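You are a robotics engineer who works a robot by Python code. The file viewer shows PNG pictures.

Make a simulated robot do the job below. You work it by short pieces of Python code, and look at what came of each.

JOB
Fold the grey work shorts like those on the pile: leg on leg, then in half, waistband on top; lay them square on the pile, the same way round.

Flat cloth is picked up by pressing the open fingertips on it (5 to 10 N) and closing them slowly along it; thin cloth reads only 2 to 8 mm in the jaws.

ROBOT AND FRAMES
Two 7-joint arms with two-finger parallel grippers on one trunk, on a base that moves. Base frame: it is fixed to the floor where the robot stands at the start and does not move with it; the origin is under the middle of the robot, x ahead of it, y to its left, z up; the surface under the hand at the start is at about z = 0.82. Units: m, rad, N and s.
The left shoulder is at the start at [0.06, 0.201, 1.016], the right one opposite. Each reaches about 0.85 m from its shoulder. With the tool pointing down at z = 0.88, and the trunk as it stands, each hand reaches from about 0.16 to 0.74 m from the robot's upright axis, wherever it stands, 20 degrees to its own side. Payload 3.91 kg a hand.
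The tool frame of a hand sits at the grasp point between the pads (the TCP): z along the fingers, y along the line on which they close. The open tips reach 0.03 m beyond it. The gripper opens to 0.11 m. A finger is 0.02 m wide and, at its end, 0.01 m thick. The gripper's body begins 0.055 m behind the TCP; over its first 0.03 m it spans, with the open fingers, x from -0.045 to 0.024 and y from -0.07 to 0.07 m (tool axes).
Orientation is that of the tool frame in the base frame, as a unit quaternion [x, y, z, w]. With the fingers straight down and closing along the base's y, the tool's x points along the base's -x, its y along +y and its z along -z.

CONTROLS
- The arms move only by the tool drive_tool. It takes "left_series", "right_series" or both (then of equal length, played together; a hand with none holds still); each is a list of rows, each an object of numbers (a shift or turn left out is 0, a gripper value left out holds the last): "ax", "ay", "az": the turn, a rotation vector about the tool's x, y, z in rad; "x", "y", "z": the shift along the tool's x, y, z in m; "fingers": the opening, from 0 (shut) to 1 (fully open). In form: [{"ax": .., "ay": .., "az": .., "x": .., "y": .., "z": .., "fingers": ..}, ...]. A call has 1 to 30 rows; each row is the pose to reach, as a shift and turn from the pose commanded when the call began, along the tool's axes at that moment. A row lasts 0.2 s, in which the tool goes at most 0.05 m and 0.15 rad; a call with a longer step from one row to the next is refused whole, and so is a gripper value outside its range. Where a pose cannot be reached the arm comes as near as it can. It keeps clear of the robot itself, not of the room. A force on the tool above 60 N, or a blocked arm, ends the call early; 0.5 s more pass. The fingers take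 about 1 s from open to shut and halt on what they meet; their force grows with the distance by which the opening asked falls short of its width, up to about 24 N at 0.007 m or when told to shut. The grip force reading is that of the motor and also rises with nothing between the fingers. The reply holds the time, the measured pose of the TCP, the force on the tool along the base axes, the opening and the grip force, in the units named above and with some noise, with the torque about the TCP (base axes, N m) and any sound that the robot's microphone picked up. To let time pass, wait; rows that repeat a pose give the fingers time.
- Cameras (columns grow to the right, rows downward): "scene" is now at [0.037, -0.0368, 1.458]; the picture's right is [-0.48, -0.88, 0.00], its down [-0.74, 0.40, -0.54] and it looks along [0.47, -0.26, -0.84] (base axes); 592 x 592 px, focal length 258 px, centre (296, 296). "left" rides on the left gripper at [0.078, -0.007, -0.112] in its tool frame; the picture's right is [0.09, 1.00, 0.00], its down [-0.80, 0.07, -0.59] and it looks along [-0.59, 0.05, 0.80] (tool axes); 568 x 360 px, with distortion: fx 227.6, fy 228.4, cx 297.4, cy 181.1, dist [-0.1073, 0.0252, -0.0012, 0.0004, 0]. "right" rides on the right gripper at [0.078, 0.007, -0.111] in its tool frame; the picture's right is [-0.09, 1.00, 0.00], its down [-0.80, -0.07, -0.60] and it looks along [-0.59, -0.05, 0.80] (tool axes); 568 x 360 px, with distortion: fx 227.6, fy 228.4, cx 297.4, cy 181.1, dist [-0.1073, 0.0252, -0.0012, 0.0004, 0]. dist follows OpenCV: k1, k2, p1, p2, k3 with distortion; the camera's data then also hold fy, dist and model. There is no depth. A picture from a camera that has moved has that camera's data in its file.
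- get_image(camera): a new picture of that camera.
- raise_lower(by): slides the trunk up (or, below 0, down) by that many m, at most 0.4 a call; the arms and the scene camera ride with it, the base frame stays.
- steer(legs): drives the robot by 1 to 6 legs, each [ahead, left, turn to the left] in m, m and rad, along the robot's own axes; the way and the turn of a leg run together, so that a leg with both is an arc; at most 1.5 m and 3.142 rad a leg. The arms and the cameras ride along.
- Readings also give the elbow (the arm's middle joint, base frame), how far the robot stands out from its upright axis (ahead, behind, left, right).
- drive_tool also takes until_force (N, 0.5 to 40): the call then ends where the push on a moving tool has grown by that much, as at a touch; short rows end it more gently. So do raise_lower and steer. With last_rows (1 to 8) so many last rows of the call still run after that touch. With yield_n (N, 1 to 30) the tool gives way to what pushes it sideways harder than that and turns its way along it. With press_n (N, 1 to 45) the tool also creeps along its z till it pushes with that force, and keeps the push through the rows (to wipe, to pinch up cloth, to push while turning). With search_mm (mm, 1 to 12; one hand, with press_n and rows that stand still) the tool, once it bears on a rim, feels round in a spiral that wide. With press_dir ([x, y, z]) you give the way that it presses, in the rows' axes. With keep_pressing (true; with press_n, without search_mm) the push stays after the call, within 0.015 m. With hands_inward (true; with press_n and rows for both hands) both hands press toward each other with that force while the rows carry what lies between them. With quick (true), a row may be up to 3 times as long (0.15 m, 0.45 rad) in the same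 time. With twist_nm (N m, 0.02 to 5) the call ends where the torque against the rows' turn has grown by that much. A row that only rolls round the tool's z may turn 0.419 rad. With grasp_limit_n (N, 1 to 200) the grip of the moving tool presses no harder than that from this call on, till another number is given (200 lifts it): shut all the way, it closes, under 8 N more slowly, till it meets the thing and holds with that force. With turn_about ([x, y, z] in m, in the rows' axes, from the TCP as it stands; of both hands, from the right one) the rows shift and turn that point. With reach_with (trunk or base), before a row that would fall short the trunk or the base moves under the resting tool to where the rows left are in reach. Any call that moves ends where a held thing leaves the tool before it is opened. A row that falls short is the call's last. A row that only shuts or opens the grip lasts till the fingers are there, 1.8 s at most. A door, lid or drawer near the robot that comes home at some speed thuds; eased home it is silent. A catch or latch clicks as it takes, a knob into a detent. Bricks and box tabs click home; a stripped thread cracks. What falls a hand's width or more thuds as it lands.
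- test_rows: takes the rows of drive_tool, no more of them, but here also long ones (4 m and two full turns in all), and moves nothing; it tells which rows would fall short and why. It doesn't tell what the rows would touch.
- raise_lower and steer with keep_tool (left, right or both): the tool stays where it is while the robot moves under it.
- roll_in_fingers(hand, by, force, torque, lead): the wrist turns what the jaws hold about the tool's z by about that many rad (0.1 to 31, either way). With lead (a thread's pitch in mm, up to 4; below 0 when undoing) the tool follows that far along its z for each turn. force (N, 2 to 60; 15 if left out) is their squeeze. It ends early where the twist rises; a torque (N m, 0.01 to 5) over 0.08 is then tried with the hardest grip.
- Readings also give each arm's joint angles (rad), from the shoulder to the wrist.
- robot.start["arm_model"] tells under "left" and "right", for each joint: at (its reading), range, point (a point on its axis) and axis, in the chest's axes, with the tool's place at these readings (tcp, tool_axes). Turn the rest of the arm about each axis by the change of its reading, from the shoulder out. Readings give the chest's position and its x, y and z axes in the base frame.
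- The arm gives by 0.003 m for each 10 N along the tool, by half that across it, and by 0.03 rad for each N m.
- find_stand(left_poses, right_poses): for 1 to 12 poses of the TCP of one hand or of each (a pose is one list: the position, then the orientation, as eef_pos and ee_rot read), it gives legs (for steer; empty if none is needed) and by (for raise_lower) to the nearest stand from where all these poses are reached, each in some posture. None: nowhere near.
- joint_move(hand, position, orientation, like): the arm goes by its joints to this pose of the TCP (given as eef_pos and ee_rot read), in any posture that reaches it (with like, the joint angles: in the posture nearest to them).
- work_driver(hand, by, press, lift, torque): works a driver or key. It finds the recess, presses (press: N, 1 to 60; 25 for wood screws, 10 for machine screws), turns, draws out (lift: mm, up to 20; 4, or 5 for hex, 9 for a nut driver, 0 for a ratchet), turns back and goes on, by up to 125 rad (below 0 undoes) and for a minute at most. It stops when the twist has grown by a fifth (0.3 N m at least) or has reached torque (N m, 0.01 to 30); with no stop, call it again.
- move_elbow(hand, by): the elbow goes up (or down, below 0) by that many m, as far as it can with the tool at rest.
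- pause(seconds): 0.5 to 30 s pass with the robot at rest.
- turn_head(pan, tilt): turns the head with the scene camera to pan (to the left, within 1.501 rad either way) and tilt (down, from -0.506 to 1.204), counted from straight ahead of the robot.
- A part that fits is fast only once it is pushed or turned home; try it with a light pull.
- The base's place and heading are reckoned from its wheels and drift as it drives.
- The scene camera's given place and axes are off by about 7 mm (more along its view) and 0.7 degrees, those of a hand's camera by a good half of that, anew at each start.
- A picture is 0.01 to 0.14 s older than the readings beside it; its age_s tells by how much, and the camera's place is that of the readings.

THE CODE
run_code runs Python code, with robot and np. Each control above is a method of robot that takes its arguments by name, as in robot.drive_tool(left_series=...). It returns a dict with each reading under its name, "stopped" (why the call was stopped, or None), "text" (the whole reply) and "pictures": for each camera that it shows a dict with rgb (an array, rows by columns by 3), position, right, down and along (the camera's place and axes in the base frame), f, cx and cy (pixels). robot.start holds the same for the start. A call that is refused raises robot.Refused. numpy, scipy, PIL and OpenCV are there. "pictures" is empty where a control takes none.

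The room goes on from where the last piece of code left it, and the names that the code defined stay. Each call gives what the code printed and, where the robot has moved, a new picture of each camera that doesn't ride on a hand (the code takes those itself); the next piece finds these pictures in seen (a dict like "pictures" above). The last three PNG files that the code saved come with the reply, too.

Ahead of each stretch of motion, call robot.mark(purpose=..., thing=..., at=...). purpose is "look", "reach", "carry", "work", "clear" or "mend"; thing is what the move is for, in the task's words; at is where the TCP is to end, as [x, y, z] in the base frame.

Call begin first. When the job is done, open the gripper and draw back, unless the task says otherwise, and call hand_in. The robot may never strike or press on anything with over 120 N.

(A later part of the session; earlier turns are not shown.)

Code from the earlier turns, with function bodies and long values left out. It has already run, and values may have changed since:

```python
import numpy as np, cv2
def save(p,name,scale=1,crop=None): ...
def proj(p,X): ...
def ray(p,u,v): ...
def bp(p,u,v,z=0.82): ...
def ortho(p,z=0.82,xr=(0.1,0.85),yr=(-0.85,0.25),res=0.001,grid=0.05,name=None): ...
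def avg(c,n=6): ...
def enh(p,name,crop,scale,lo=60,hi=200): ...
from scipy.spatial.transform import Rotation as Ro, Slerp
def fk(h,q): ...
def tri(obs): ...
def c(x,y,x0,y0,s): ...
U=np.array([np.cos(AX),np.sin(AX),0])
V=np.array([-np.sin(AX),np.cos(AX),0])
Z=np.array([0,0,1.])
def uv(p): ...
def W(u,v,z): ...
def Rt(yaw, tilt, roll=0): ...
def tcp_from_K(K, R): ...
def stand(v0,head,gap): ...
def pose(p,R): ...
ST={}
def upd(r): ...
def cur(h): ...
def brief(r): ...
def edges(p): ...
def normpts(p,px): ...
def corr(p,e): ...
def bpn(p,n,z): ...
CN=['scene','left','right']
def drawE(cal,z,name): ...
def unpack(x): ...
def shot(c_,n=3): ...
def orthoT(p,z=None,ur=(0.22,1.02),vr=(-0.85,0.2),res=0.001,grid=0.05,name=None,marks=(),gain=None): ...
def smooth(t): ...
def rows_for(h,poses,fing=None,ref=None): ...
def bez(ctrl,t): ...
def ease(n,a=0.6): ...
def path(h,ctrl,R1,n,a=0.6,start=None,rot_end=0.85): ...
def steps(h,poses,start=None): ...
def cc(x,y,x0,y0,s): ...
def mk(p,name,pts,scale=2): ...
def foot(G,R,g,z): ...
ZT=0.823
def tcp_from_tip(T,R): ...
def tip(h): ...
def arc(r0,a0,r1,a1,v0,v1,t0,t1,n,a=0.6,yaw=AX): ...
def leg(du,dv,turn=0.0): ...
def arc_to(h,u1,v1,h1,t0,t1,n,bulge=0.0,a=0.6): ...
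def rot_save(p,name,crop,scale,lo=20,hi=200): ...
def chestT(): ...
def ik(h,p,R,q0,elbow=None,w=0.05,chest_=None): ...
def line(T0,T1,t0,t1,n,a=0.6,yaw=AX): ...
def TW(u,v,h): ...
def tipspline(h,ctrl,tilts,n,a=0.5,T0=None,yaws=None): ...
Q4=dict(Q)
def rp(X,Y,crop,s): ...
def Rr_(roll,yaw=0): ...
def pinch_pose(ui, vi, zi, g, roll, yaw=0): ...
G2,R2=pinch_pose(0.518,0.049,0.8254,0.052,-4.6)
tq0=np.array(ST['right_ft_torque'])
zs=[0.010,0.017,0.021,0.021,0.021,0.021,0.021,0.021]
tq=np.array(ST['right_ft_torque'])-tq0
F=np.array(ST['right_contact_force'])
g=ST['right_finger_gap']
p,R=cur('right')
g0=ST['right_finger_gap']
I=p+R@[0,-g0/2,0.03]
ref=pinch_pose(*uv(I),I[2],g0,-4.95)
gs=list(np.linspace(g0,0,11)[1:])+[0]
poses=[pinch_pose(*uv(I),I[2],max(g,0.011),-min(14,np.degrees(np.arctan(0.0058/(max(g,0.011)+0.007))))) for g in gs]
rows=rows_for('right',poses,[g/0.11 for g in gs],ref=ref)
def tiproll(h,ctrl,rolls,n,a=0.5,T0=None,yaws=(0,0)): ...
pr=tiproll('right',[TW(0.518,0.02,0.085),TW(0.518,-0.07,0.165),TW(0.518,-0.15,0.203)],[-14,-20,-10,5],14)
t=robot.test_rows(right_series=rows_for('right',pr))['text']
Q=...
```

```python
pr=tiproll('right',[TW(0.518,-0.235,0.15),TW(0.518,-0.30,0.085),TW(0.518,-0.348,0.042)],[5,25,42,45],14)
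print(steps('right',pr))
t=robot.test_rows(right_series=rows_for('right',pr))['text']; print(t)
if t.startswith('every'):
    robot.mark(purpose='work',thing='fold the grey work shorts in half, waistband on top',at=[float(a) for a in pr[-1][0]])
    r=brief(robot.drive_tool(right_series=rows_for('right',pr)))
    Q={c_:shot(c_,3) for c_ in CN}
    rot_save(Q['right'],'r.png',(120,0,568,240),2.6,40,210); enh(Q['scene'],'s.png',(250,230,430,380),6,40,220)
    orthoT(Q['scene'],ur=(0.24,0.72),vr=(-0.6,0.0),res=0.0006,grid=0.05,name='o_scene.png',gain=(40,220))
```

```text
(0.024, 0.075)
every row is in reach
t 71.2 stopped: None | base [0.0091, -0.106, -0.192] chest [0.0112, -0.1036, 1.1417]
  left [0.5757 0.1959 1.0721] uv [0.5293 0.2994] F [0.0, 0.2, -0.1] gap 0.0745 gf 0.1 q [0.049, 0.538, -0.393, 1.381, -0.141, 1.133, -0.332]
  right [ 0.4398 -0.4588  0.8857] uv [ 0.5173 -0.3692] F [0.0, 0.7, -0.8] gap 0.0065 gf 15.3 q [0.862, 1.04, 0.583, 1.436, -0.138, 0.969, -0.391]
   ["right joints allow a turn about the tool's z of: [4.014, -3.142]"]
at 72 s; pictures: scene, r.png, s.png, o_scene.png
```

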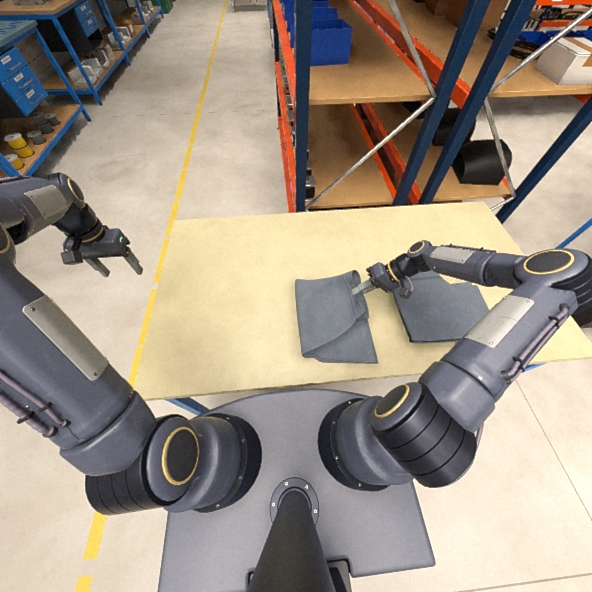

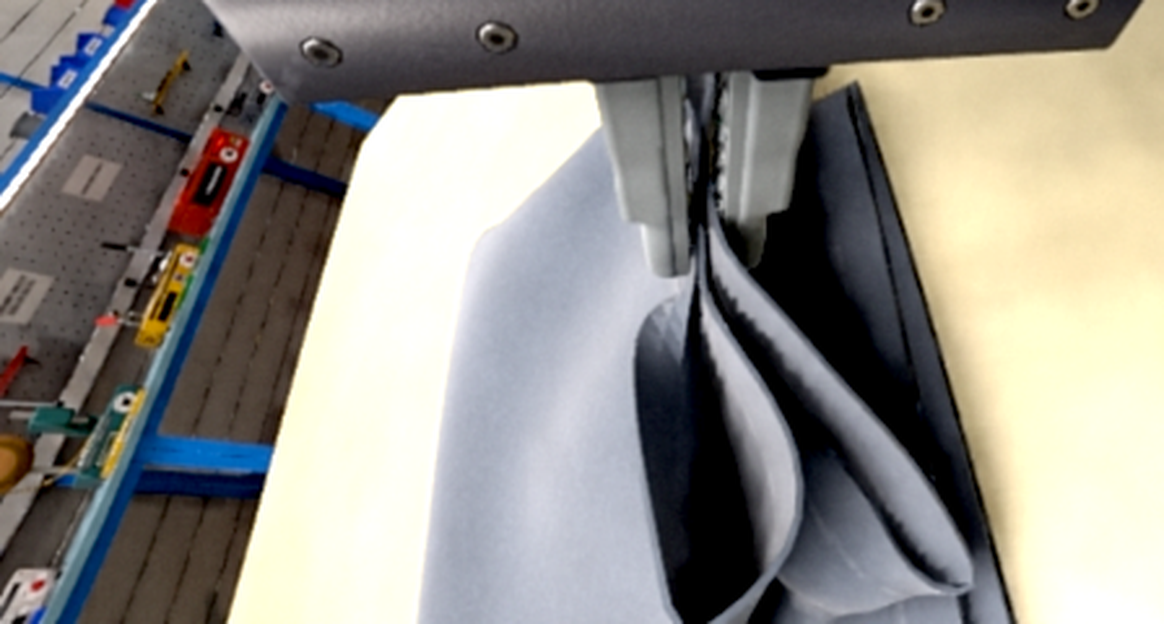

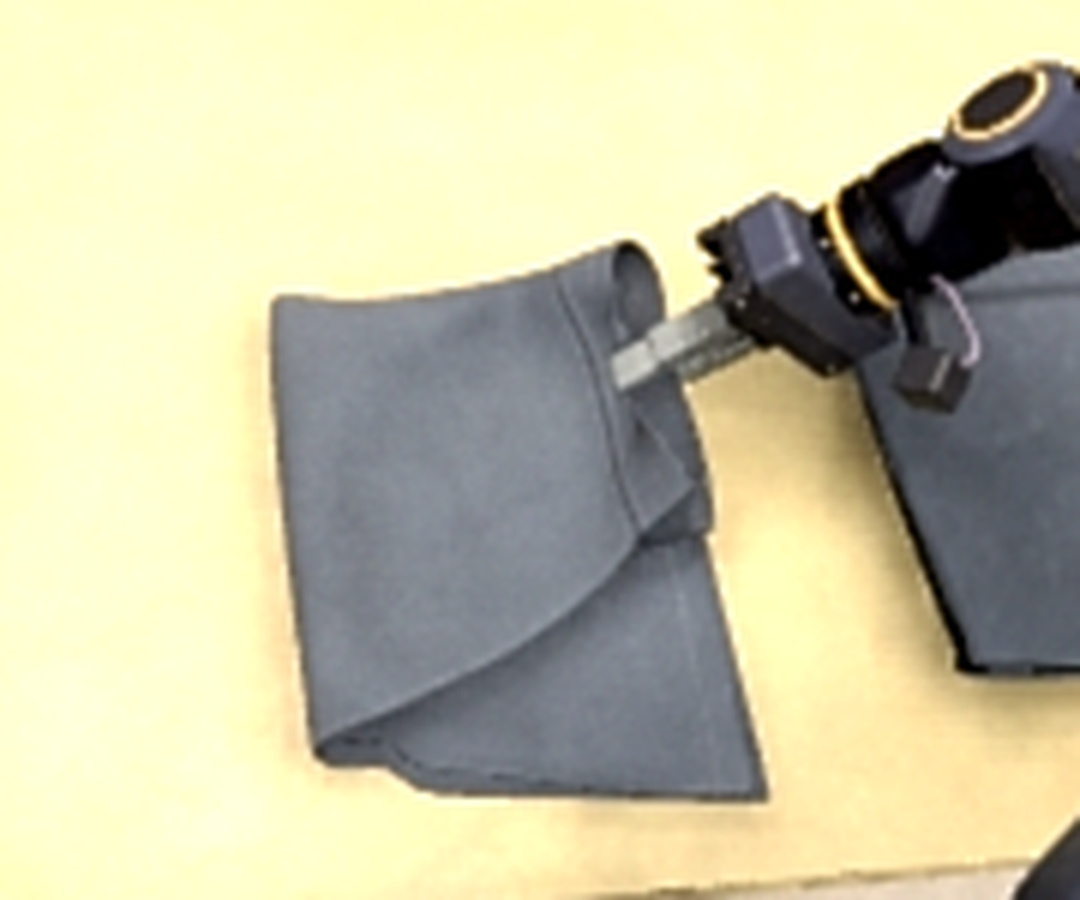

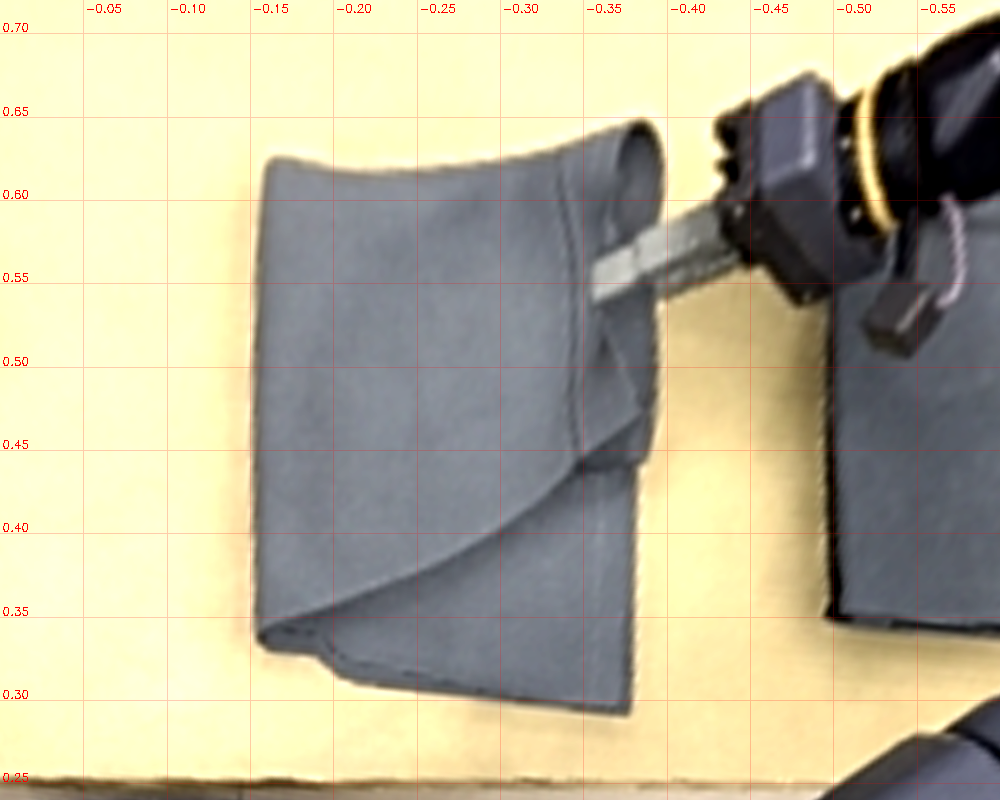

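```python
pr=tiproll('right',[TW(0.517,-0.380,0.036)],[45,45],5)
robot.mark(purpose='work',thing='fold the grey work shorts in half, waistband on top',at=[float(a) for a in pr[-1][0]])
r=brief(robot.drive_tool(right_series=rows_for('right',pr)))
Qa=shot('scene',2); orthoT(Qa,ur=(0.24,0.72),vr=(-0.6,0.0),res=0.0008,grid=0.05,name='o_a.png',gain=(40,220))
T=tip('right'); R45=Rr_(45)
o=[(tcp_from_tip(T+0.004*a*R45[:,1],R45),R45) for a in (0.3,0.7,1)]
pr=o+tiproll('right',[TW(0.517,-0.43,0.085),TW(0.50,-0.47,0.14),TW(0.45,-0.44,0.20)],[45,45,25,0],11,T0=T+0.004*R45[:,1])
f=[0.18,0.28,0.34]+[0.34]*11
print(steps('right',pr))
t=robot.test_rows(right_series=rows_for('right',pr))['text']; print(t)
if t.startswith('every'):
    robot.mark(purpose='clear',thing='grey work shorts, folded in half',at=[float(a) for a in pr[-1][0]])
    r=brief(robot.drive_tool(right_series=rows_for('right',pr,f)))
    Q={c_:shot(c_,4) for c_ in CN}; Q8=dict(Q)
    rot_save(Q['right'],'r.png',(200,0,568,240),3,40,210)
    orthoT(Q['scene'],ur=(0.24,0.72),vr=(-0.6,0.0),res=0.0006,grid=0.05,name='o_scene.png',gain=(40,220))
```

```text
t 73.3 stopped: None | base [0.0091, -0.106, -0.192] chest [0.0111, -0.1037, 1.1417]
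  left [0.5757 0.1958 1.0721] uv [0.5293 0.2993] F [0.0, 0.1, -0.1] gap 0.0745 gf 0.1 q [0.049, 0.538, -0.393, 1.381, -0.141, 1.133, -0.332]
  right [ 0.4339 -0.4907  0.8795] uv [ 0.5175 -0.4016] F [0.0, 0.9, -0.7] gap 0.0065 gf 15.3 q [0.897, 1.063, 0.578, 1.349, -0.141, 1.058, -0.449]
   ["right joints allow a turn about the tool's z of: [4.014, -2.967]"]
(0.024, 0.115)
every row is in reach
t 77.1 stopped: None | base [0.0091, -0.106, -0.192] chest [0.0108, -0.1034, 1.1405]
  left [0.5757 0.1961 1.072 ] uv [0.5293 0.2996] F [-0.3, 0.0, -0.2] gap 0.0745 gf 0.1 q [0.049, 0.538, -0.393, 1.377, -0.141, 1.138, -0.332]
  right [ 0.3604 -0.514   1.0532] uv [ 0.4496 -0.4381] F [0.1, 0.0, -0.3] gap 0.0374 gf 0.0 q [0.59, 0.333, 0.428, 1.813, -0.569, 1.019, 0.12]
   ["right joints allow a turn about the tool's z of: [3.142, -3.491]"]
at 77 s; pictures: scene, o_a.png, r.png, o_scene.png
```

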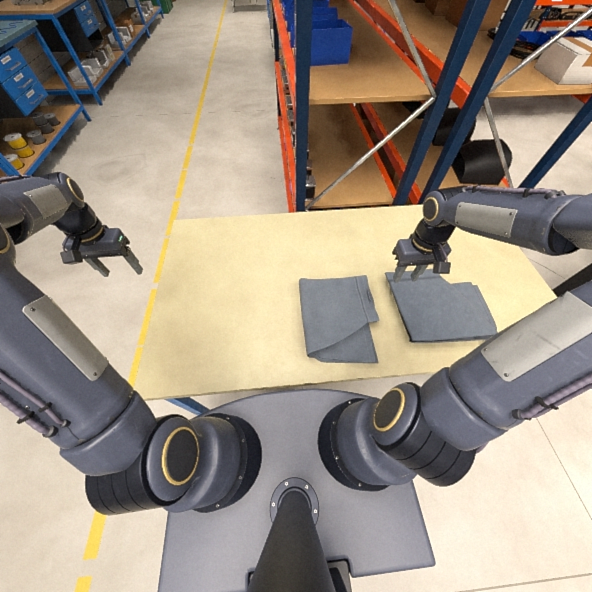

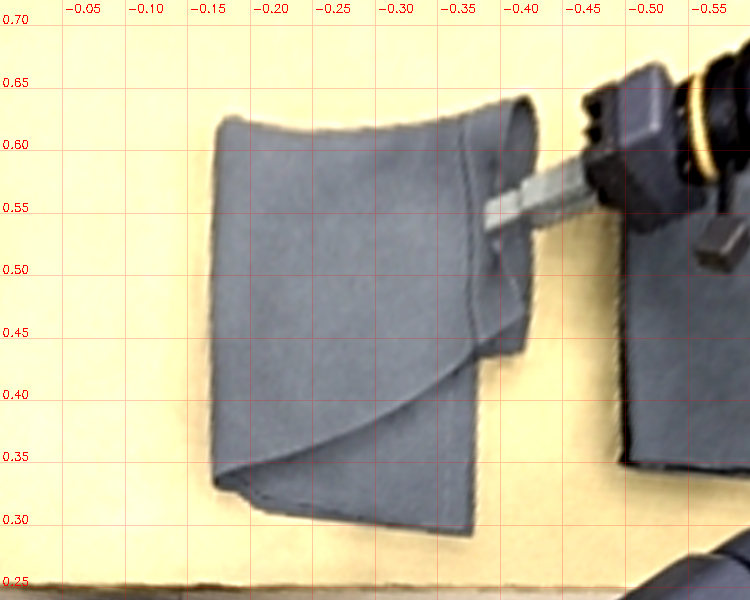

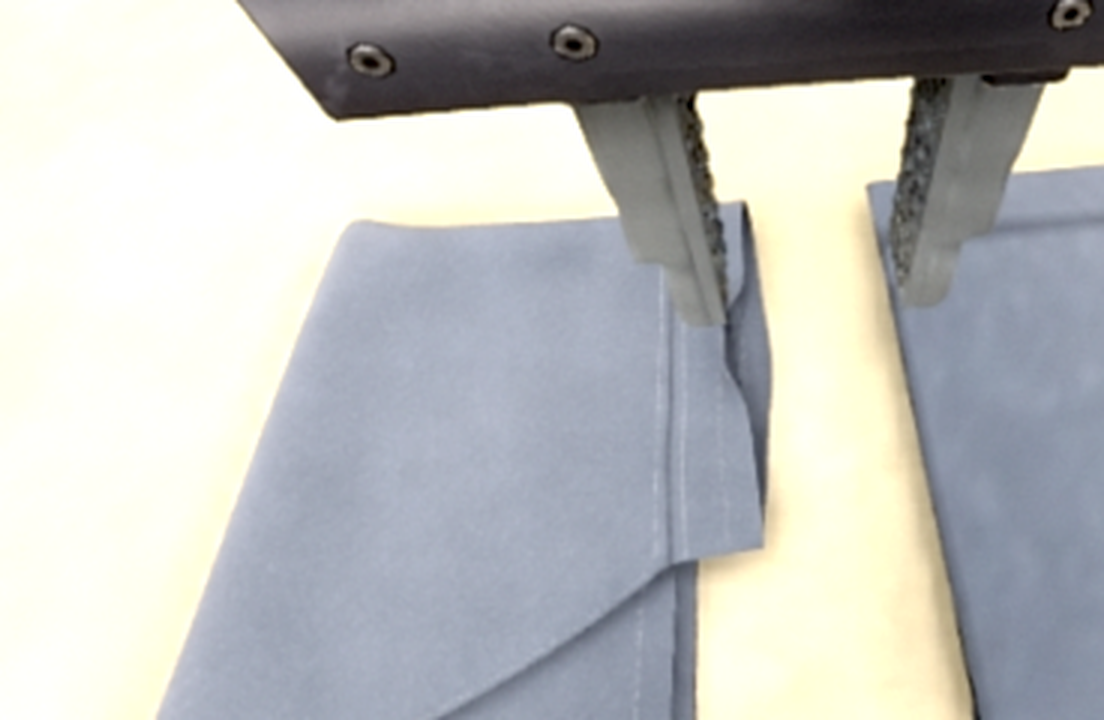

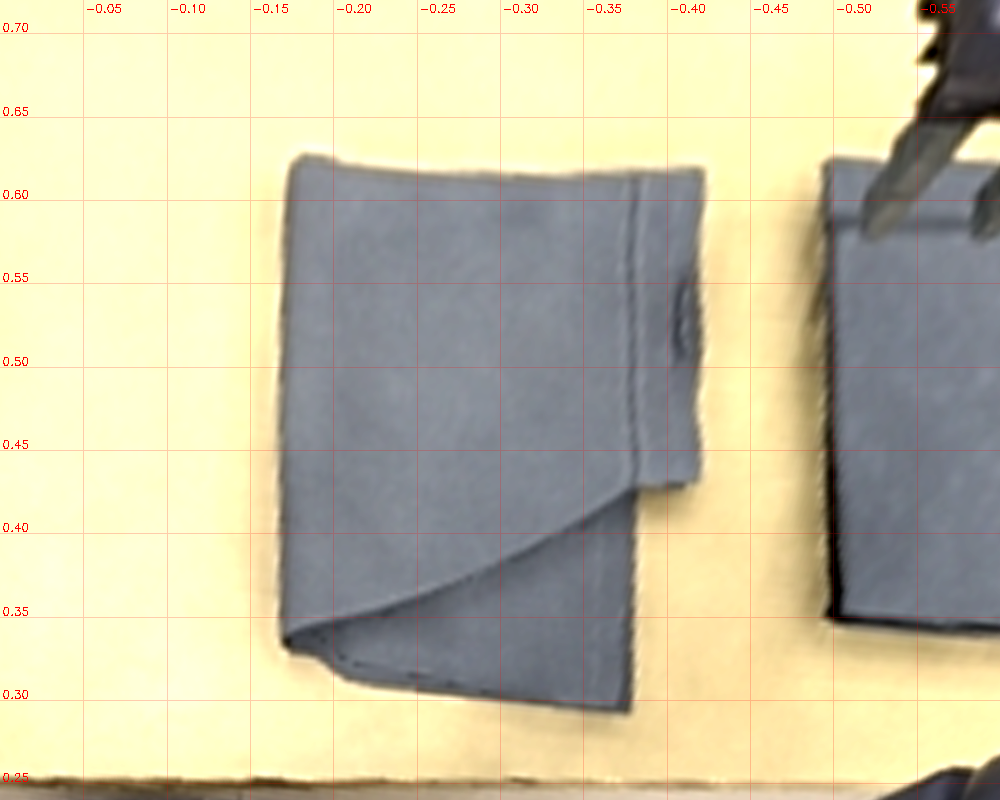

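```python
orthoT(Q8['right'],z=0.849,ur=(0.34,0.70),vr=(-0.85,-0.1),res=0.0006,grid=0.05,name='o_right.png',gain=(40,220))
orthoT(Q8['scene'],z=0.849,ur=(0.27,0.70),vr=(-0.85,-0.1),res=0.0006,grid=0.05,name='o_scene.png',gain=(40,220))
orthoT(Q4['right'],z=0.849,ur=(0.27,0.70),vr=(-0.85,-0.1),res=0.0006,grid=0.05,name='o_right4.png',gain=(40,220))
print([ (uv(Q8[c_]['position']).round(3),Q8[c_]['position'][2].round(3)) for c_ in CN])
```

```text
[(array([ 0.068, -0.105]), np.float64(1.58)), (array([0.449, 0.293]), np.float64(1.187)), (array([ 0.375, -0.432]), np.float64(1.162))]
at 77 s; pictures: o_right.png, o_scene.png, o_right4.png
```

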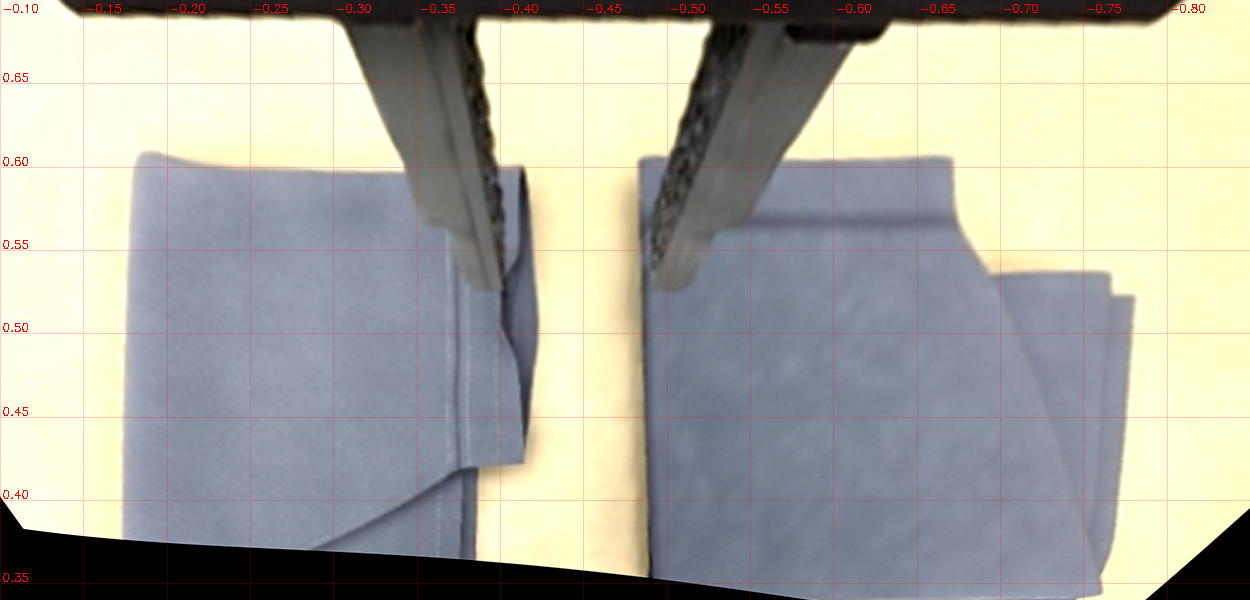

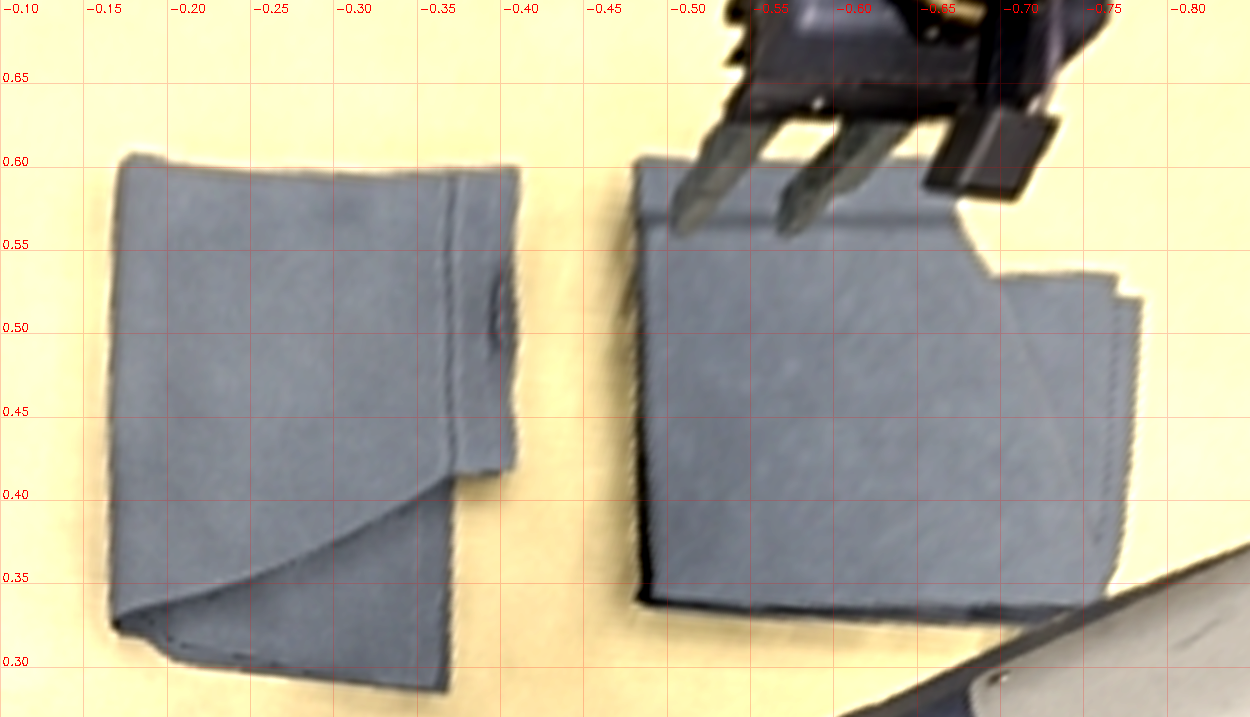

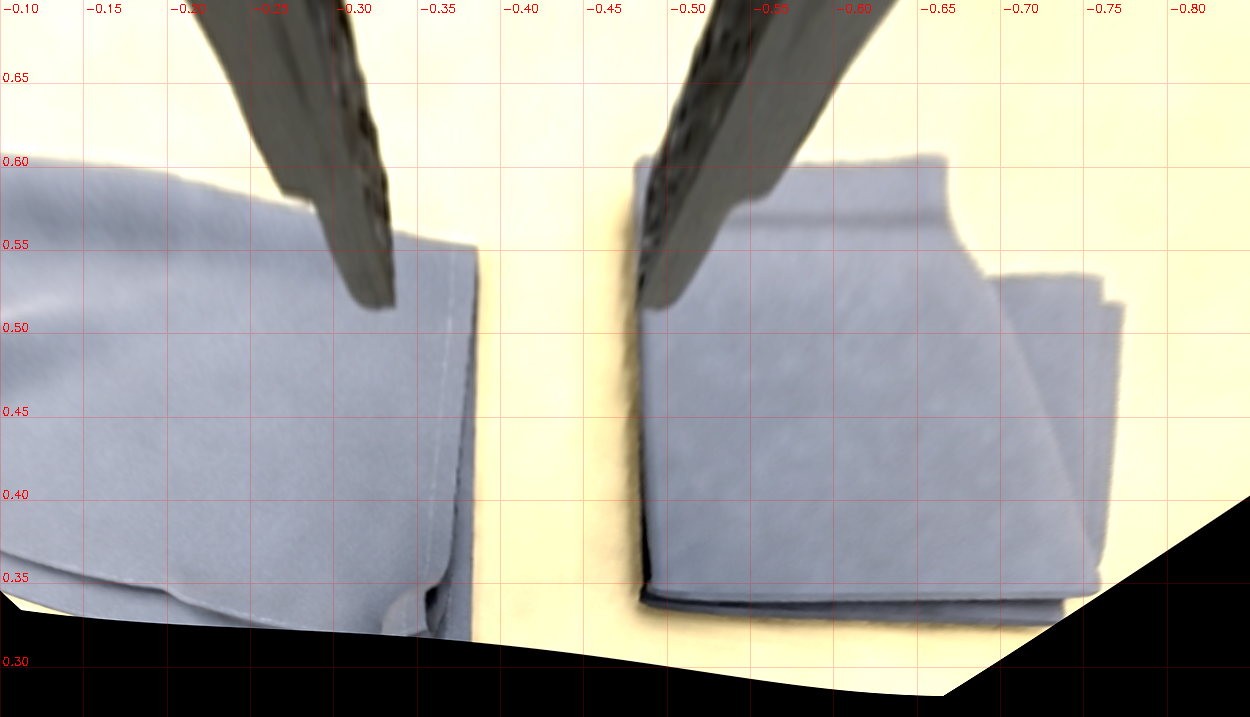

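```python
GLp,RLp=pinch_pose(0.566,-0.210,0.8306,0.06,-7.2); GRp,RRp=pinch_pose(0.371,-0.207,0.8306,0.06,-7.2)
n=15
pl=path('left',[W(0.57,-0.05,1.06),GLp+0.13*Z,GLp+0.035*Z],RLp,n); pr=path('right',[W(0.37,-0.30,1.04),GRp+0.12*Z,GRp+0.035*Z],RRp,n)
print(steps('left',pl),steps('right',pr))
eL=pinch_pose(0.566,-0.210,0.8306,0.011,-25); eR=pinch_pose(0.371,-0.207,0.8306,0.011,-25)
print(robot.test_rows(left_series=rows_for('left',pl+[(GLp,RLp),eL]),right_series=rows_for('right',pr+[(GRp,RRp),eR]))['text'])
```

```text
(0.048, 0.013) (0.03, 0.013)
every row is in reach
at 77 s; pictures: scene
```

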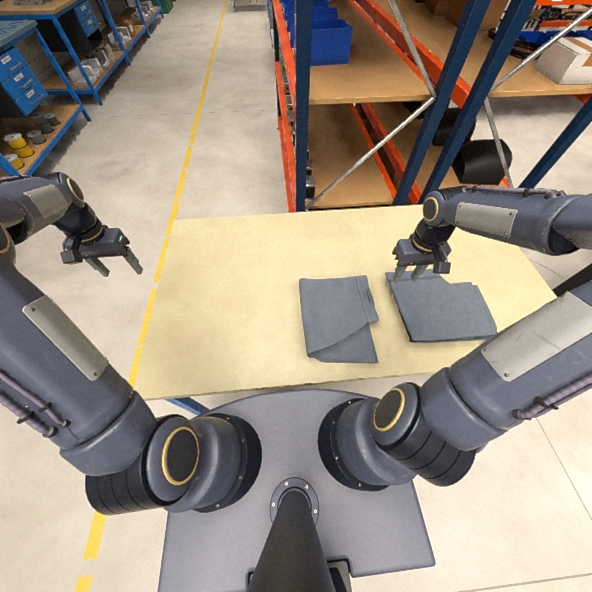

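```python
def pair(c,yaw,roll,half=0.0975):
    R=Rr_(roll,yaw); d=Ro.from_euler('z',np.radians(yaw)).as_matrix()@U*half
    return (tcp_from_tip(c+d,R),R),(tcp_from_tip(c-d,R),R)
keys=[(TW(0.4685,-0.235,0.12),0,-15),(TW(0.4685,-0.255,0.24),5,-5),(TW(0.5,-0.23,0.28),25,0),(TW(0.57,-0.17,0.29),55,0),(TW(0.65,-0.12,0.29),80,-8),(TW(0.69,-0.102,0.29),90,-15)]
kp=[pair(*k) for k in keys]
t=robot.test_rows(left_series=rows_for('left',pl+[(GLp,RLp),eL]+[k[0] for k in kp]),right_series=rows_for('right',pr+[(GRp,RRp),eR]+[k[1] for k in kp]))['text']; print(t)
if t.startswith('every'):
    robot.mark(purpose='reach',thing='fold of the folded grey work shorts',at=[float(a) for a in GRp])
    fl=[(0.0745+(0.06-0.0745)*min(1,(i+1)/3))/0.11 for i in range(n)]; fr_=[(0.0374+(0.06-0.0374)*min(1,(i+1)/4))/0.11 for i in range(n)]
    r=brief(robot.drive_tool(left_series=rows_for('left',pl,fl),right_series=rows_for('right',pr,fr_)))
    Q={c_:shot(c_,3) for c_ in CN}
    mk(Q['left'],'l.png',foot(GLp+0.03*RLp[:,2],RLp,0.06,0.83)); mk(Q['right'],'r.png',foot(GRp+0.03*RRp[:,2],RRp,0.06,0.83))
    print(ST['left_elbow'],ST['right_elbow'])
```

```text
every row is in reach
t 80.6 stopped: None | base [0.0091, -0.106, -0.192] chest [0.0114, -0.104, 1.1413]
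  left [ 0.5234 -0.2793  0.8908] uv [ 0.5662 -0.1773] F [0.0, -0.1, 0.1] gap 0.0602 gf 0.1 q [-0.543, 1.262, -0.194, 1.173, -0.019, 0.817, 0.489]
  right [ 0.3299 -0.2403  0.891 ] uv [ 0.3688 -0.1749] F [0.2, 0.0, -0.1] gap 0.0595 gf 0.1 q [-0.18, 0.918, 0.288, 2.11, -1.169, 0.74, 1.497]
   ["left joints allow a turn about the tool's z of: [4.014, -2.967]", "right joints allow a turn about the tool's z of: [3.316, -4.538]"]
[0.354, -0.086, 1.295] [0.285, -0.386, 1.351]
at 81 s; pictures: scene, l.png, r.png
```

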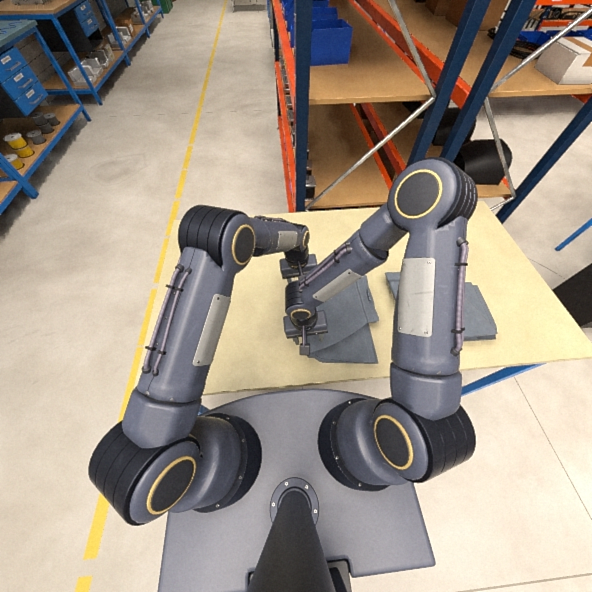

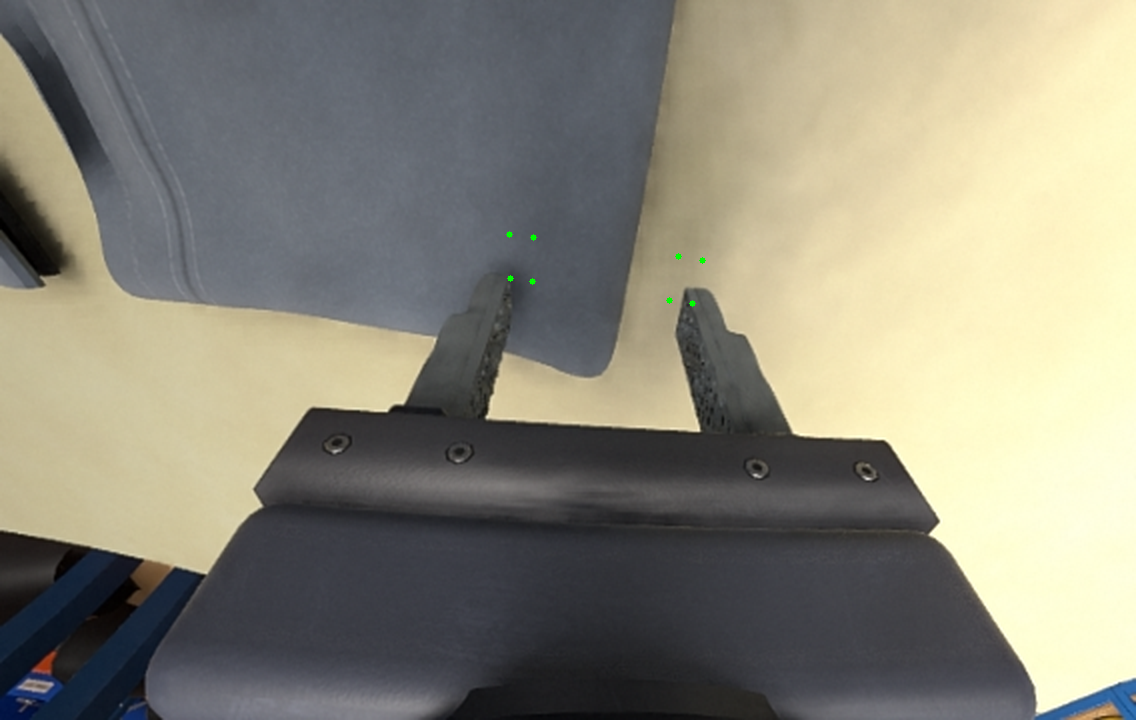

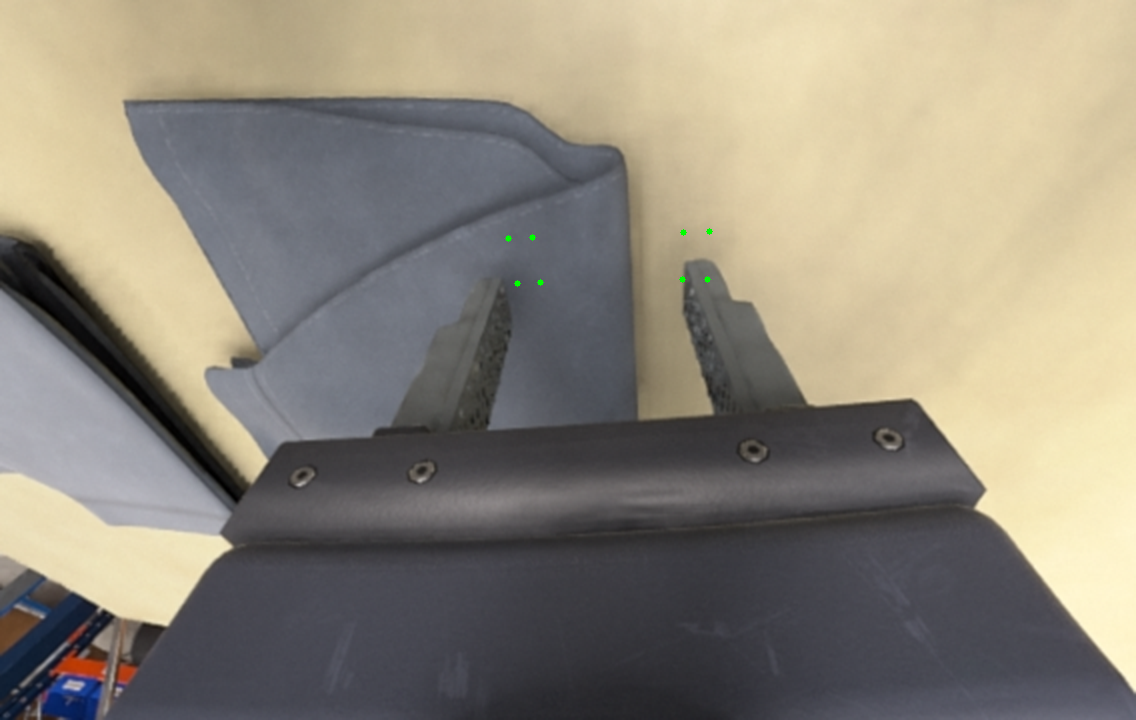

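```python
robot.mark(purpose='reach',thing='fold of the folded grey work shorts',at=[float(a) for a in GRp])
fr=[0.3,0.55,0.7,0.77,0.77,0.77,0.77,0.77]
def down(h,G):
    p,R=cur(h); d=G-p; return rows_for(h,[(p+np.r_[d[:2]*min(1,a/0.7),d[2]*a],R) for a in fr])
tq0={h:np.array(ST[h+'_ft_torque']) for h in ['left','right']}
r=brief(robot.drive_tool(left_series=down('left',GLp),right_series=down('right',GRp+0.002*U),press_n=7))
for h in ['left','right']:
    p,R=cur(h); g=ST[h+'_finger_gap']; I=p+R@[0,-g/2,0.03]; print(h,'tq',(np.array(ST[h+'_ft_torque'])-tq0[h])@U,'inner',uv(I),I[2],'outer z',(p+R@[0,g/2+0.01,0.03])[2],'roll',np.degrees(np.arctan2(R[:,2]@V,-R[2,2])))
Q={c_:shot(c_,2) for c_ in ['right','left']}
rot_save(Q['right'],'r.png',(20,20,420,220),2.8,40,210); rot_save(Q['left'],'l.png',(20,20,420,220),2.8,40,210)
```

```text
t 82.3 stopped: None | base [0.0091, -0.106, -0.192] chest [0.0104, -0.1034, 1.1414]
  left [ 0.5233 -0.2793  0.8552] uv [ 0.5661 -0.1773] F [-2.0, 2.2, 9.5] gap 0.0602 gf 0.1 q [-0.518, 1.339, -0.192, 1.145, -0.019, 0.764, 0.483]
  right [ 0.3334 -0.2404  0.8548] uv [ 0.3722 -0.1743] F [0.9, 0.6, 6.7] gap 0.0592 gf 0.0 q [-0.195, 1.023, 0.213, 2.072, -1.271, 0.667, 1.567]
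   ["left joints allow a turn about the tool's z of: [4.014, -2.967]", "right joints allow a turn about the tool's z of: [3.316, -4.538]"]
left tq 0.1473919194815423 inner [ 0.56612377 -0.21088534] 0.8291810969696364 outer z 0.8204409264054549 roll -7.152690945425222
right tq 0.044874510323311925 inner [ 0.37242491 -0.20747047] 0.8287789293709587 outer z 0.8200385409657238 roll -7.256263842607757
at 82 s; pictures: scene, r.png, l.png
```

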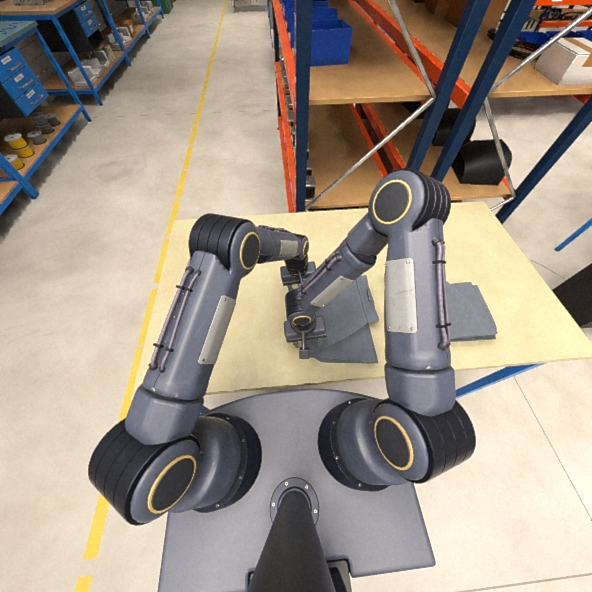

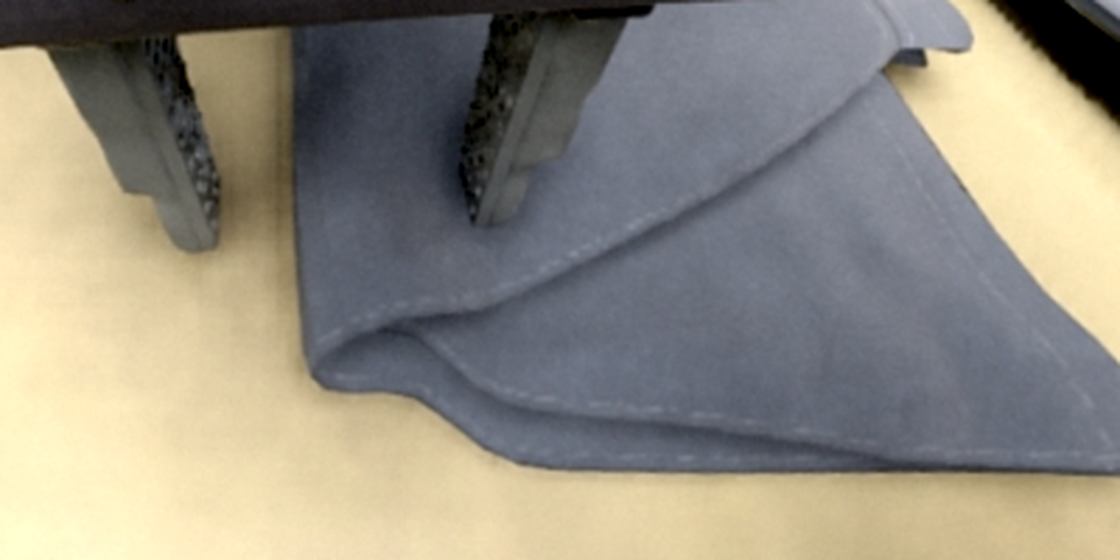

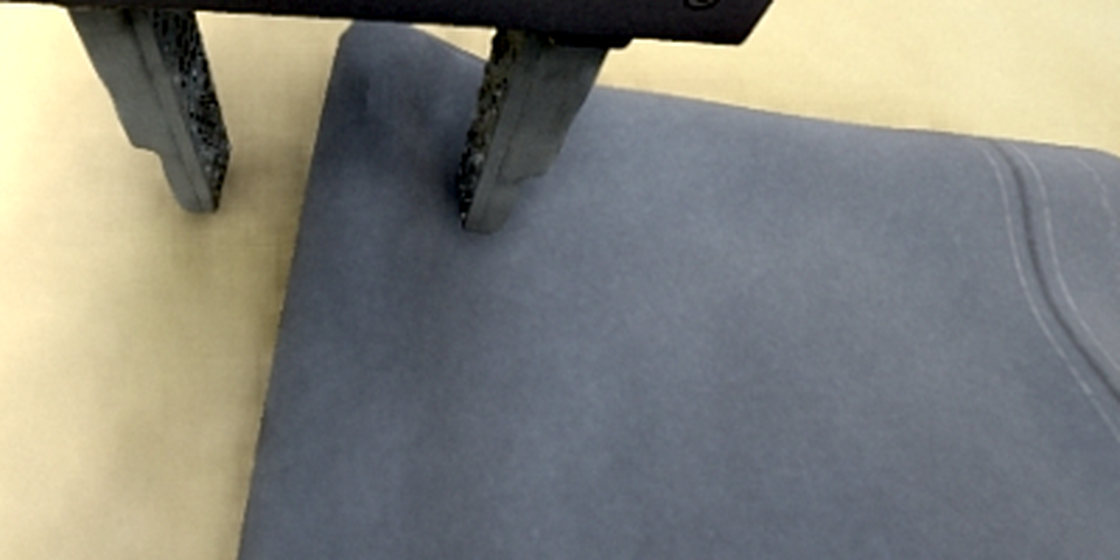

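```python
rows={}
for h in ['left','right']:
    p,R=cur(h); g0=ST[h+'_finger_gap']; I=p+R@[0,-g0/2,0.03]
    ref=pinch_pose(*uv(I),I[2],g0,-7.2)
    gs=list(np.linspace(g0,0,12)[1:])+[0]
    poses=[pinch_pose(*uv(I),I[2],max(g,0.012),-min(23,np.degrees(np.arctan(0.0081/(max(g,0.012)+0.007))))) for g in gs]
    rows[h]=rows_for(h,poses,[g/0.11 for g in gs],ref=ref)
robot.mark(purpose='work',thing='pinch the fold of the folded grey work shorts',at=[float(a) for a in poses[-1][0]])
r=brief(robot.drive_tool(left_series=rows['left'],right_series=rows['right'],press_n=7))
Q={c_:shot(c_,2) for c_ in ['right','left']}
rot_save(Q['right'],'r.png',(20,20,420,220),2.8,40,210); rot_save(Q['left'],'l.png',(20,20,420,220),2.8,40,210)
```

```text
t 85.8 stopped: None | base [0.0091, -0.106, -0.192] chest [0.0109, -0.103, 1.1413]
  left [ 0.5205 -0.2945  0.8546] uv [ 0.5661 -0.1927] F [-0.8, 2.0, 6.8] gap 0.0122 gf 23.8 q [-0.33, 1.3, 0.016, 1.227, 0.065, 0.597, 0.284]
  right [ 0.3321 -0.2557  0.8542] uv [ 0.3738 -0.1896] F [2.8, 1.7, 6.8] gap 0.0129 gf 20.1 q [-0.332, 1.11, 0.162, 1.984, -1.182, 0.911, 1.58]
   ["left joints allow a turn about the tool's z of: [3.84, -3.142]", "right joints allow a turn about the tool's z of: [2.967, -4.538]"]
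at 87 s; pictures: scene, r.png, l.png
```

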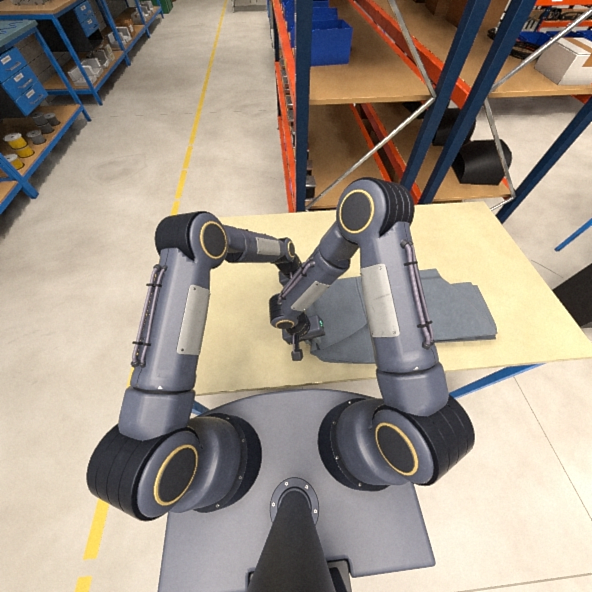

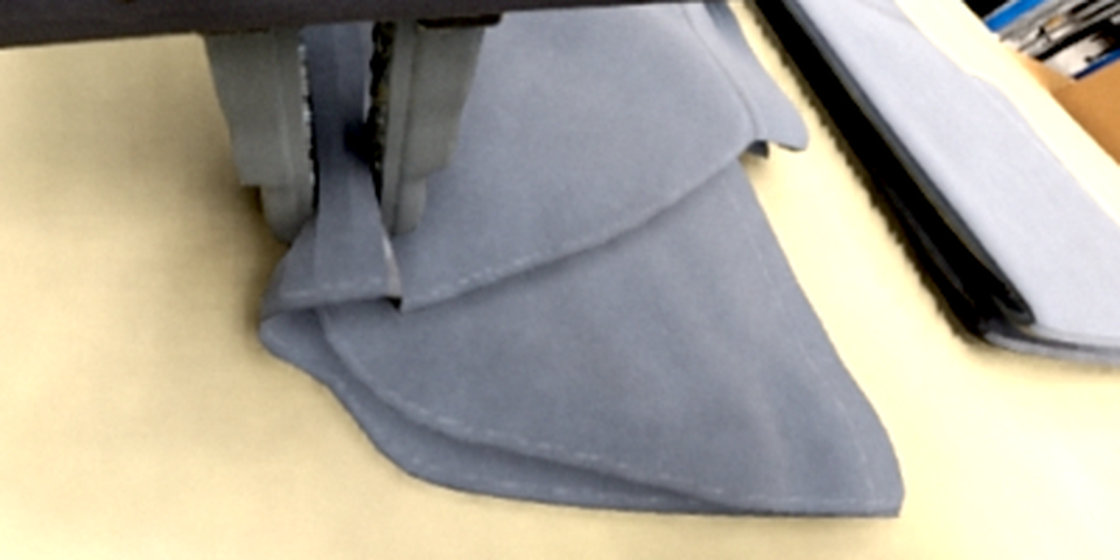

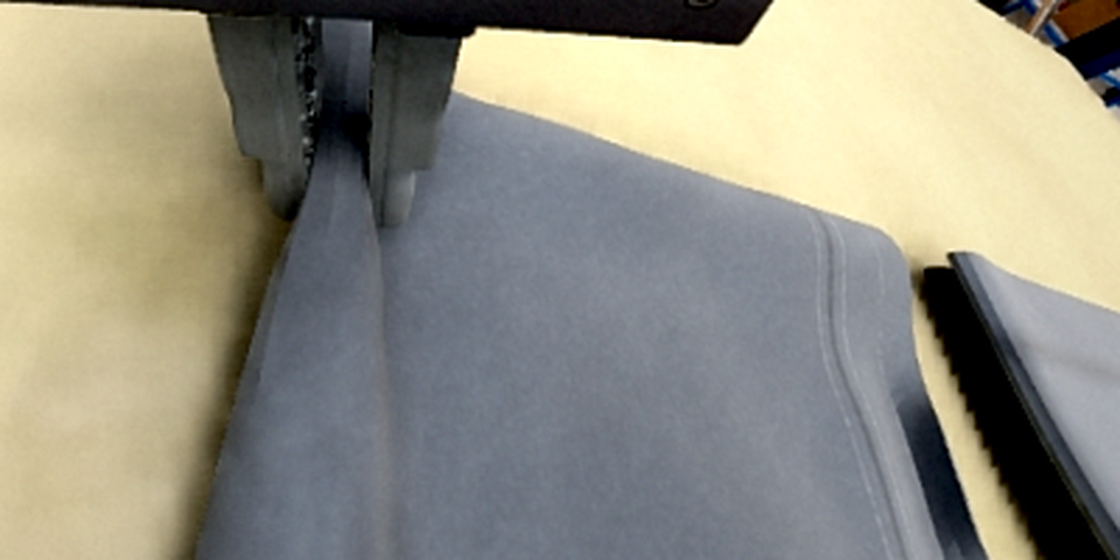

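```python
from scipy.interpolate import PchipInterpolator
TL,TR=tip('left'),tip('right'); c0=(TL+TR)/2; half=np.linalg.norm(TL-TR)/2; print(uv(c0),c0[2]-ZT,half)
def pair_path(keys,n,half,a=0.5):
    K=np.array(keys,float); f=PchipInterpolator(K[:,0],K[:,1:]); L_,R_=[],[]
    for e in ease(n,a):
        u_,v_,h_,yaw,roll=f(e); l,r_=pair(TW(u_,v_,h_),yaw,roll,half); L_.append(l); R_.append(r_)
    return L_,R_
keys=[(0,*uv(c0),c0[2]-ZT,0,-23),(0.22,0.47,-0.238,0.12,0,-17),(0.44,0.475,-0.255,0.235,6,-7),(0.6,0.51,-0.228,0.278,28,-2),(0.76,0.58,-0.17,0.29,56,-3),(0.9,0.65,-0.122,0.29,79,-9),(1,0.69,-0.102,0.29,90,-14)]
pl,pr=pair_path(keys,27,half)
print(steps('left',pl),steps('right',pr))
t=robot.test_rows(left_series=rows_for('left',pl),right_series=rows_for('right',pr))['text']; print(t)
if t.startswith('every'):
    robot.mark(purpose='carry',thing='folded grey work shorts to the pile',at=[float(a) for a in pr[-1][0]])
    r=brief(robot.drive_tool(left_series=rows_for('left',pl),right_series=rows_for('right',pr)))
    Q={c_:shot(c_,2) for c_ in CN}
    rot_save(Q['right'],'r.png',(60,0,520,230),2.4,40,210); rot_save(Q['left'],'l.png',(60,0,520,230),2.4,40,210); enh(Q['scene'],'s.png',(200,150,400,340),5,40,220)
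```

```text
[ 0.46997714 -0.20297601] 0.0038220739880359123 0.09611263601092097
(0.03, 0.139) (0.031, 0.139)
every row is in reach
t 93.5 stopped: None | base [0.0091, -0.106, -0.192] chest [0.0121, -0.1038, 1.1407]
  left [ 0.6691 -0.1347  1.1407] uv [ 0.6825 -0.0081] F [-0.9, -0.4, -1.6] gap 0.0102 gf 19.0 q [-0.534, 0.937, -0.555, 0.887, 0.056, 1.215, 1.735]
  right [ 0.6344 -0.3235  1.138 ] uv [ 0.6834 -0.2001] F [0.2, 0.8, -1.2] gap 0.0075 gf 23.9 q [-0.061, 0.939, 0.567, 0.885, -0.881, 1.381, -1.04]
   ["left joints allow a turn about the tool's z of: [5.061, -1.396]", "right joints allow a turn about the tool's z of: [4.363, -1.92]"]
at 94 s; pictures: scene, r.png, l.png, s.png
```

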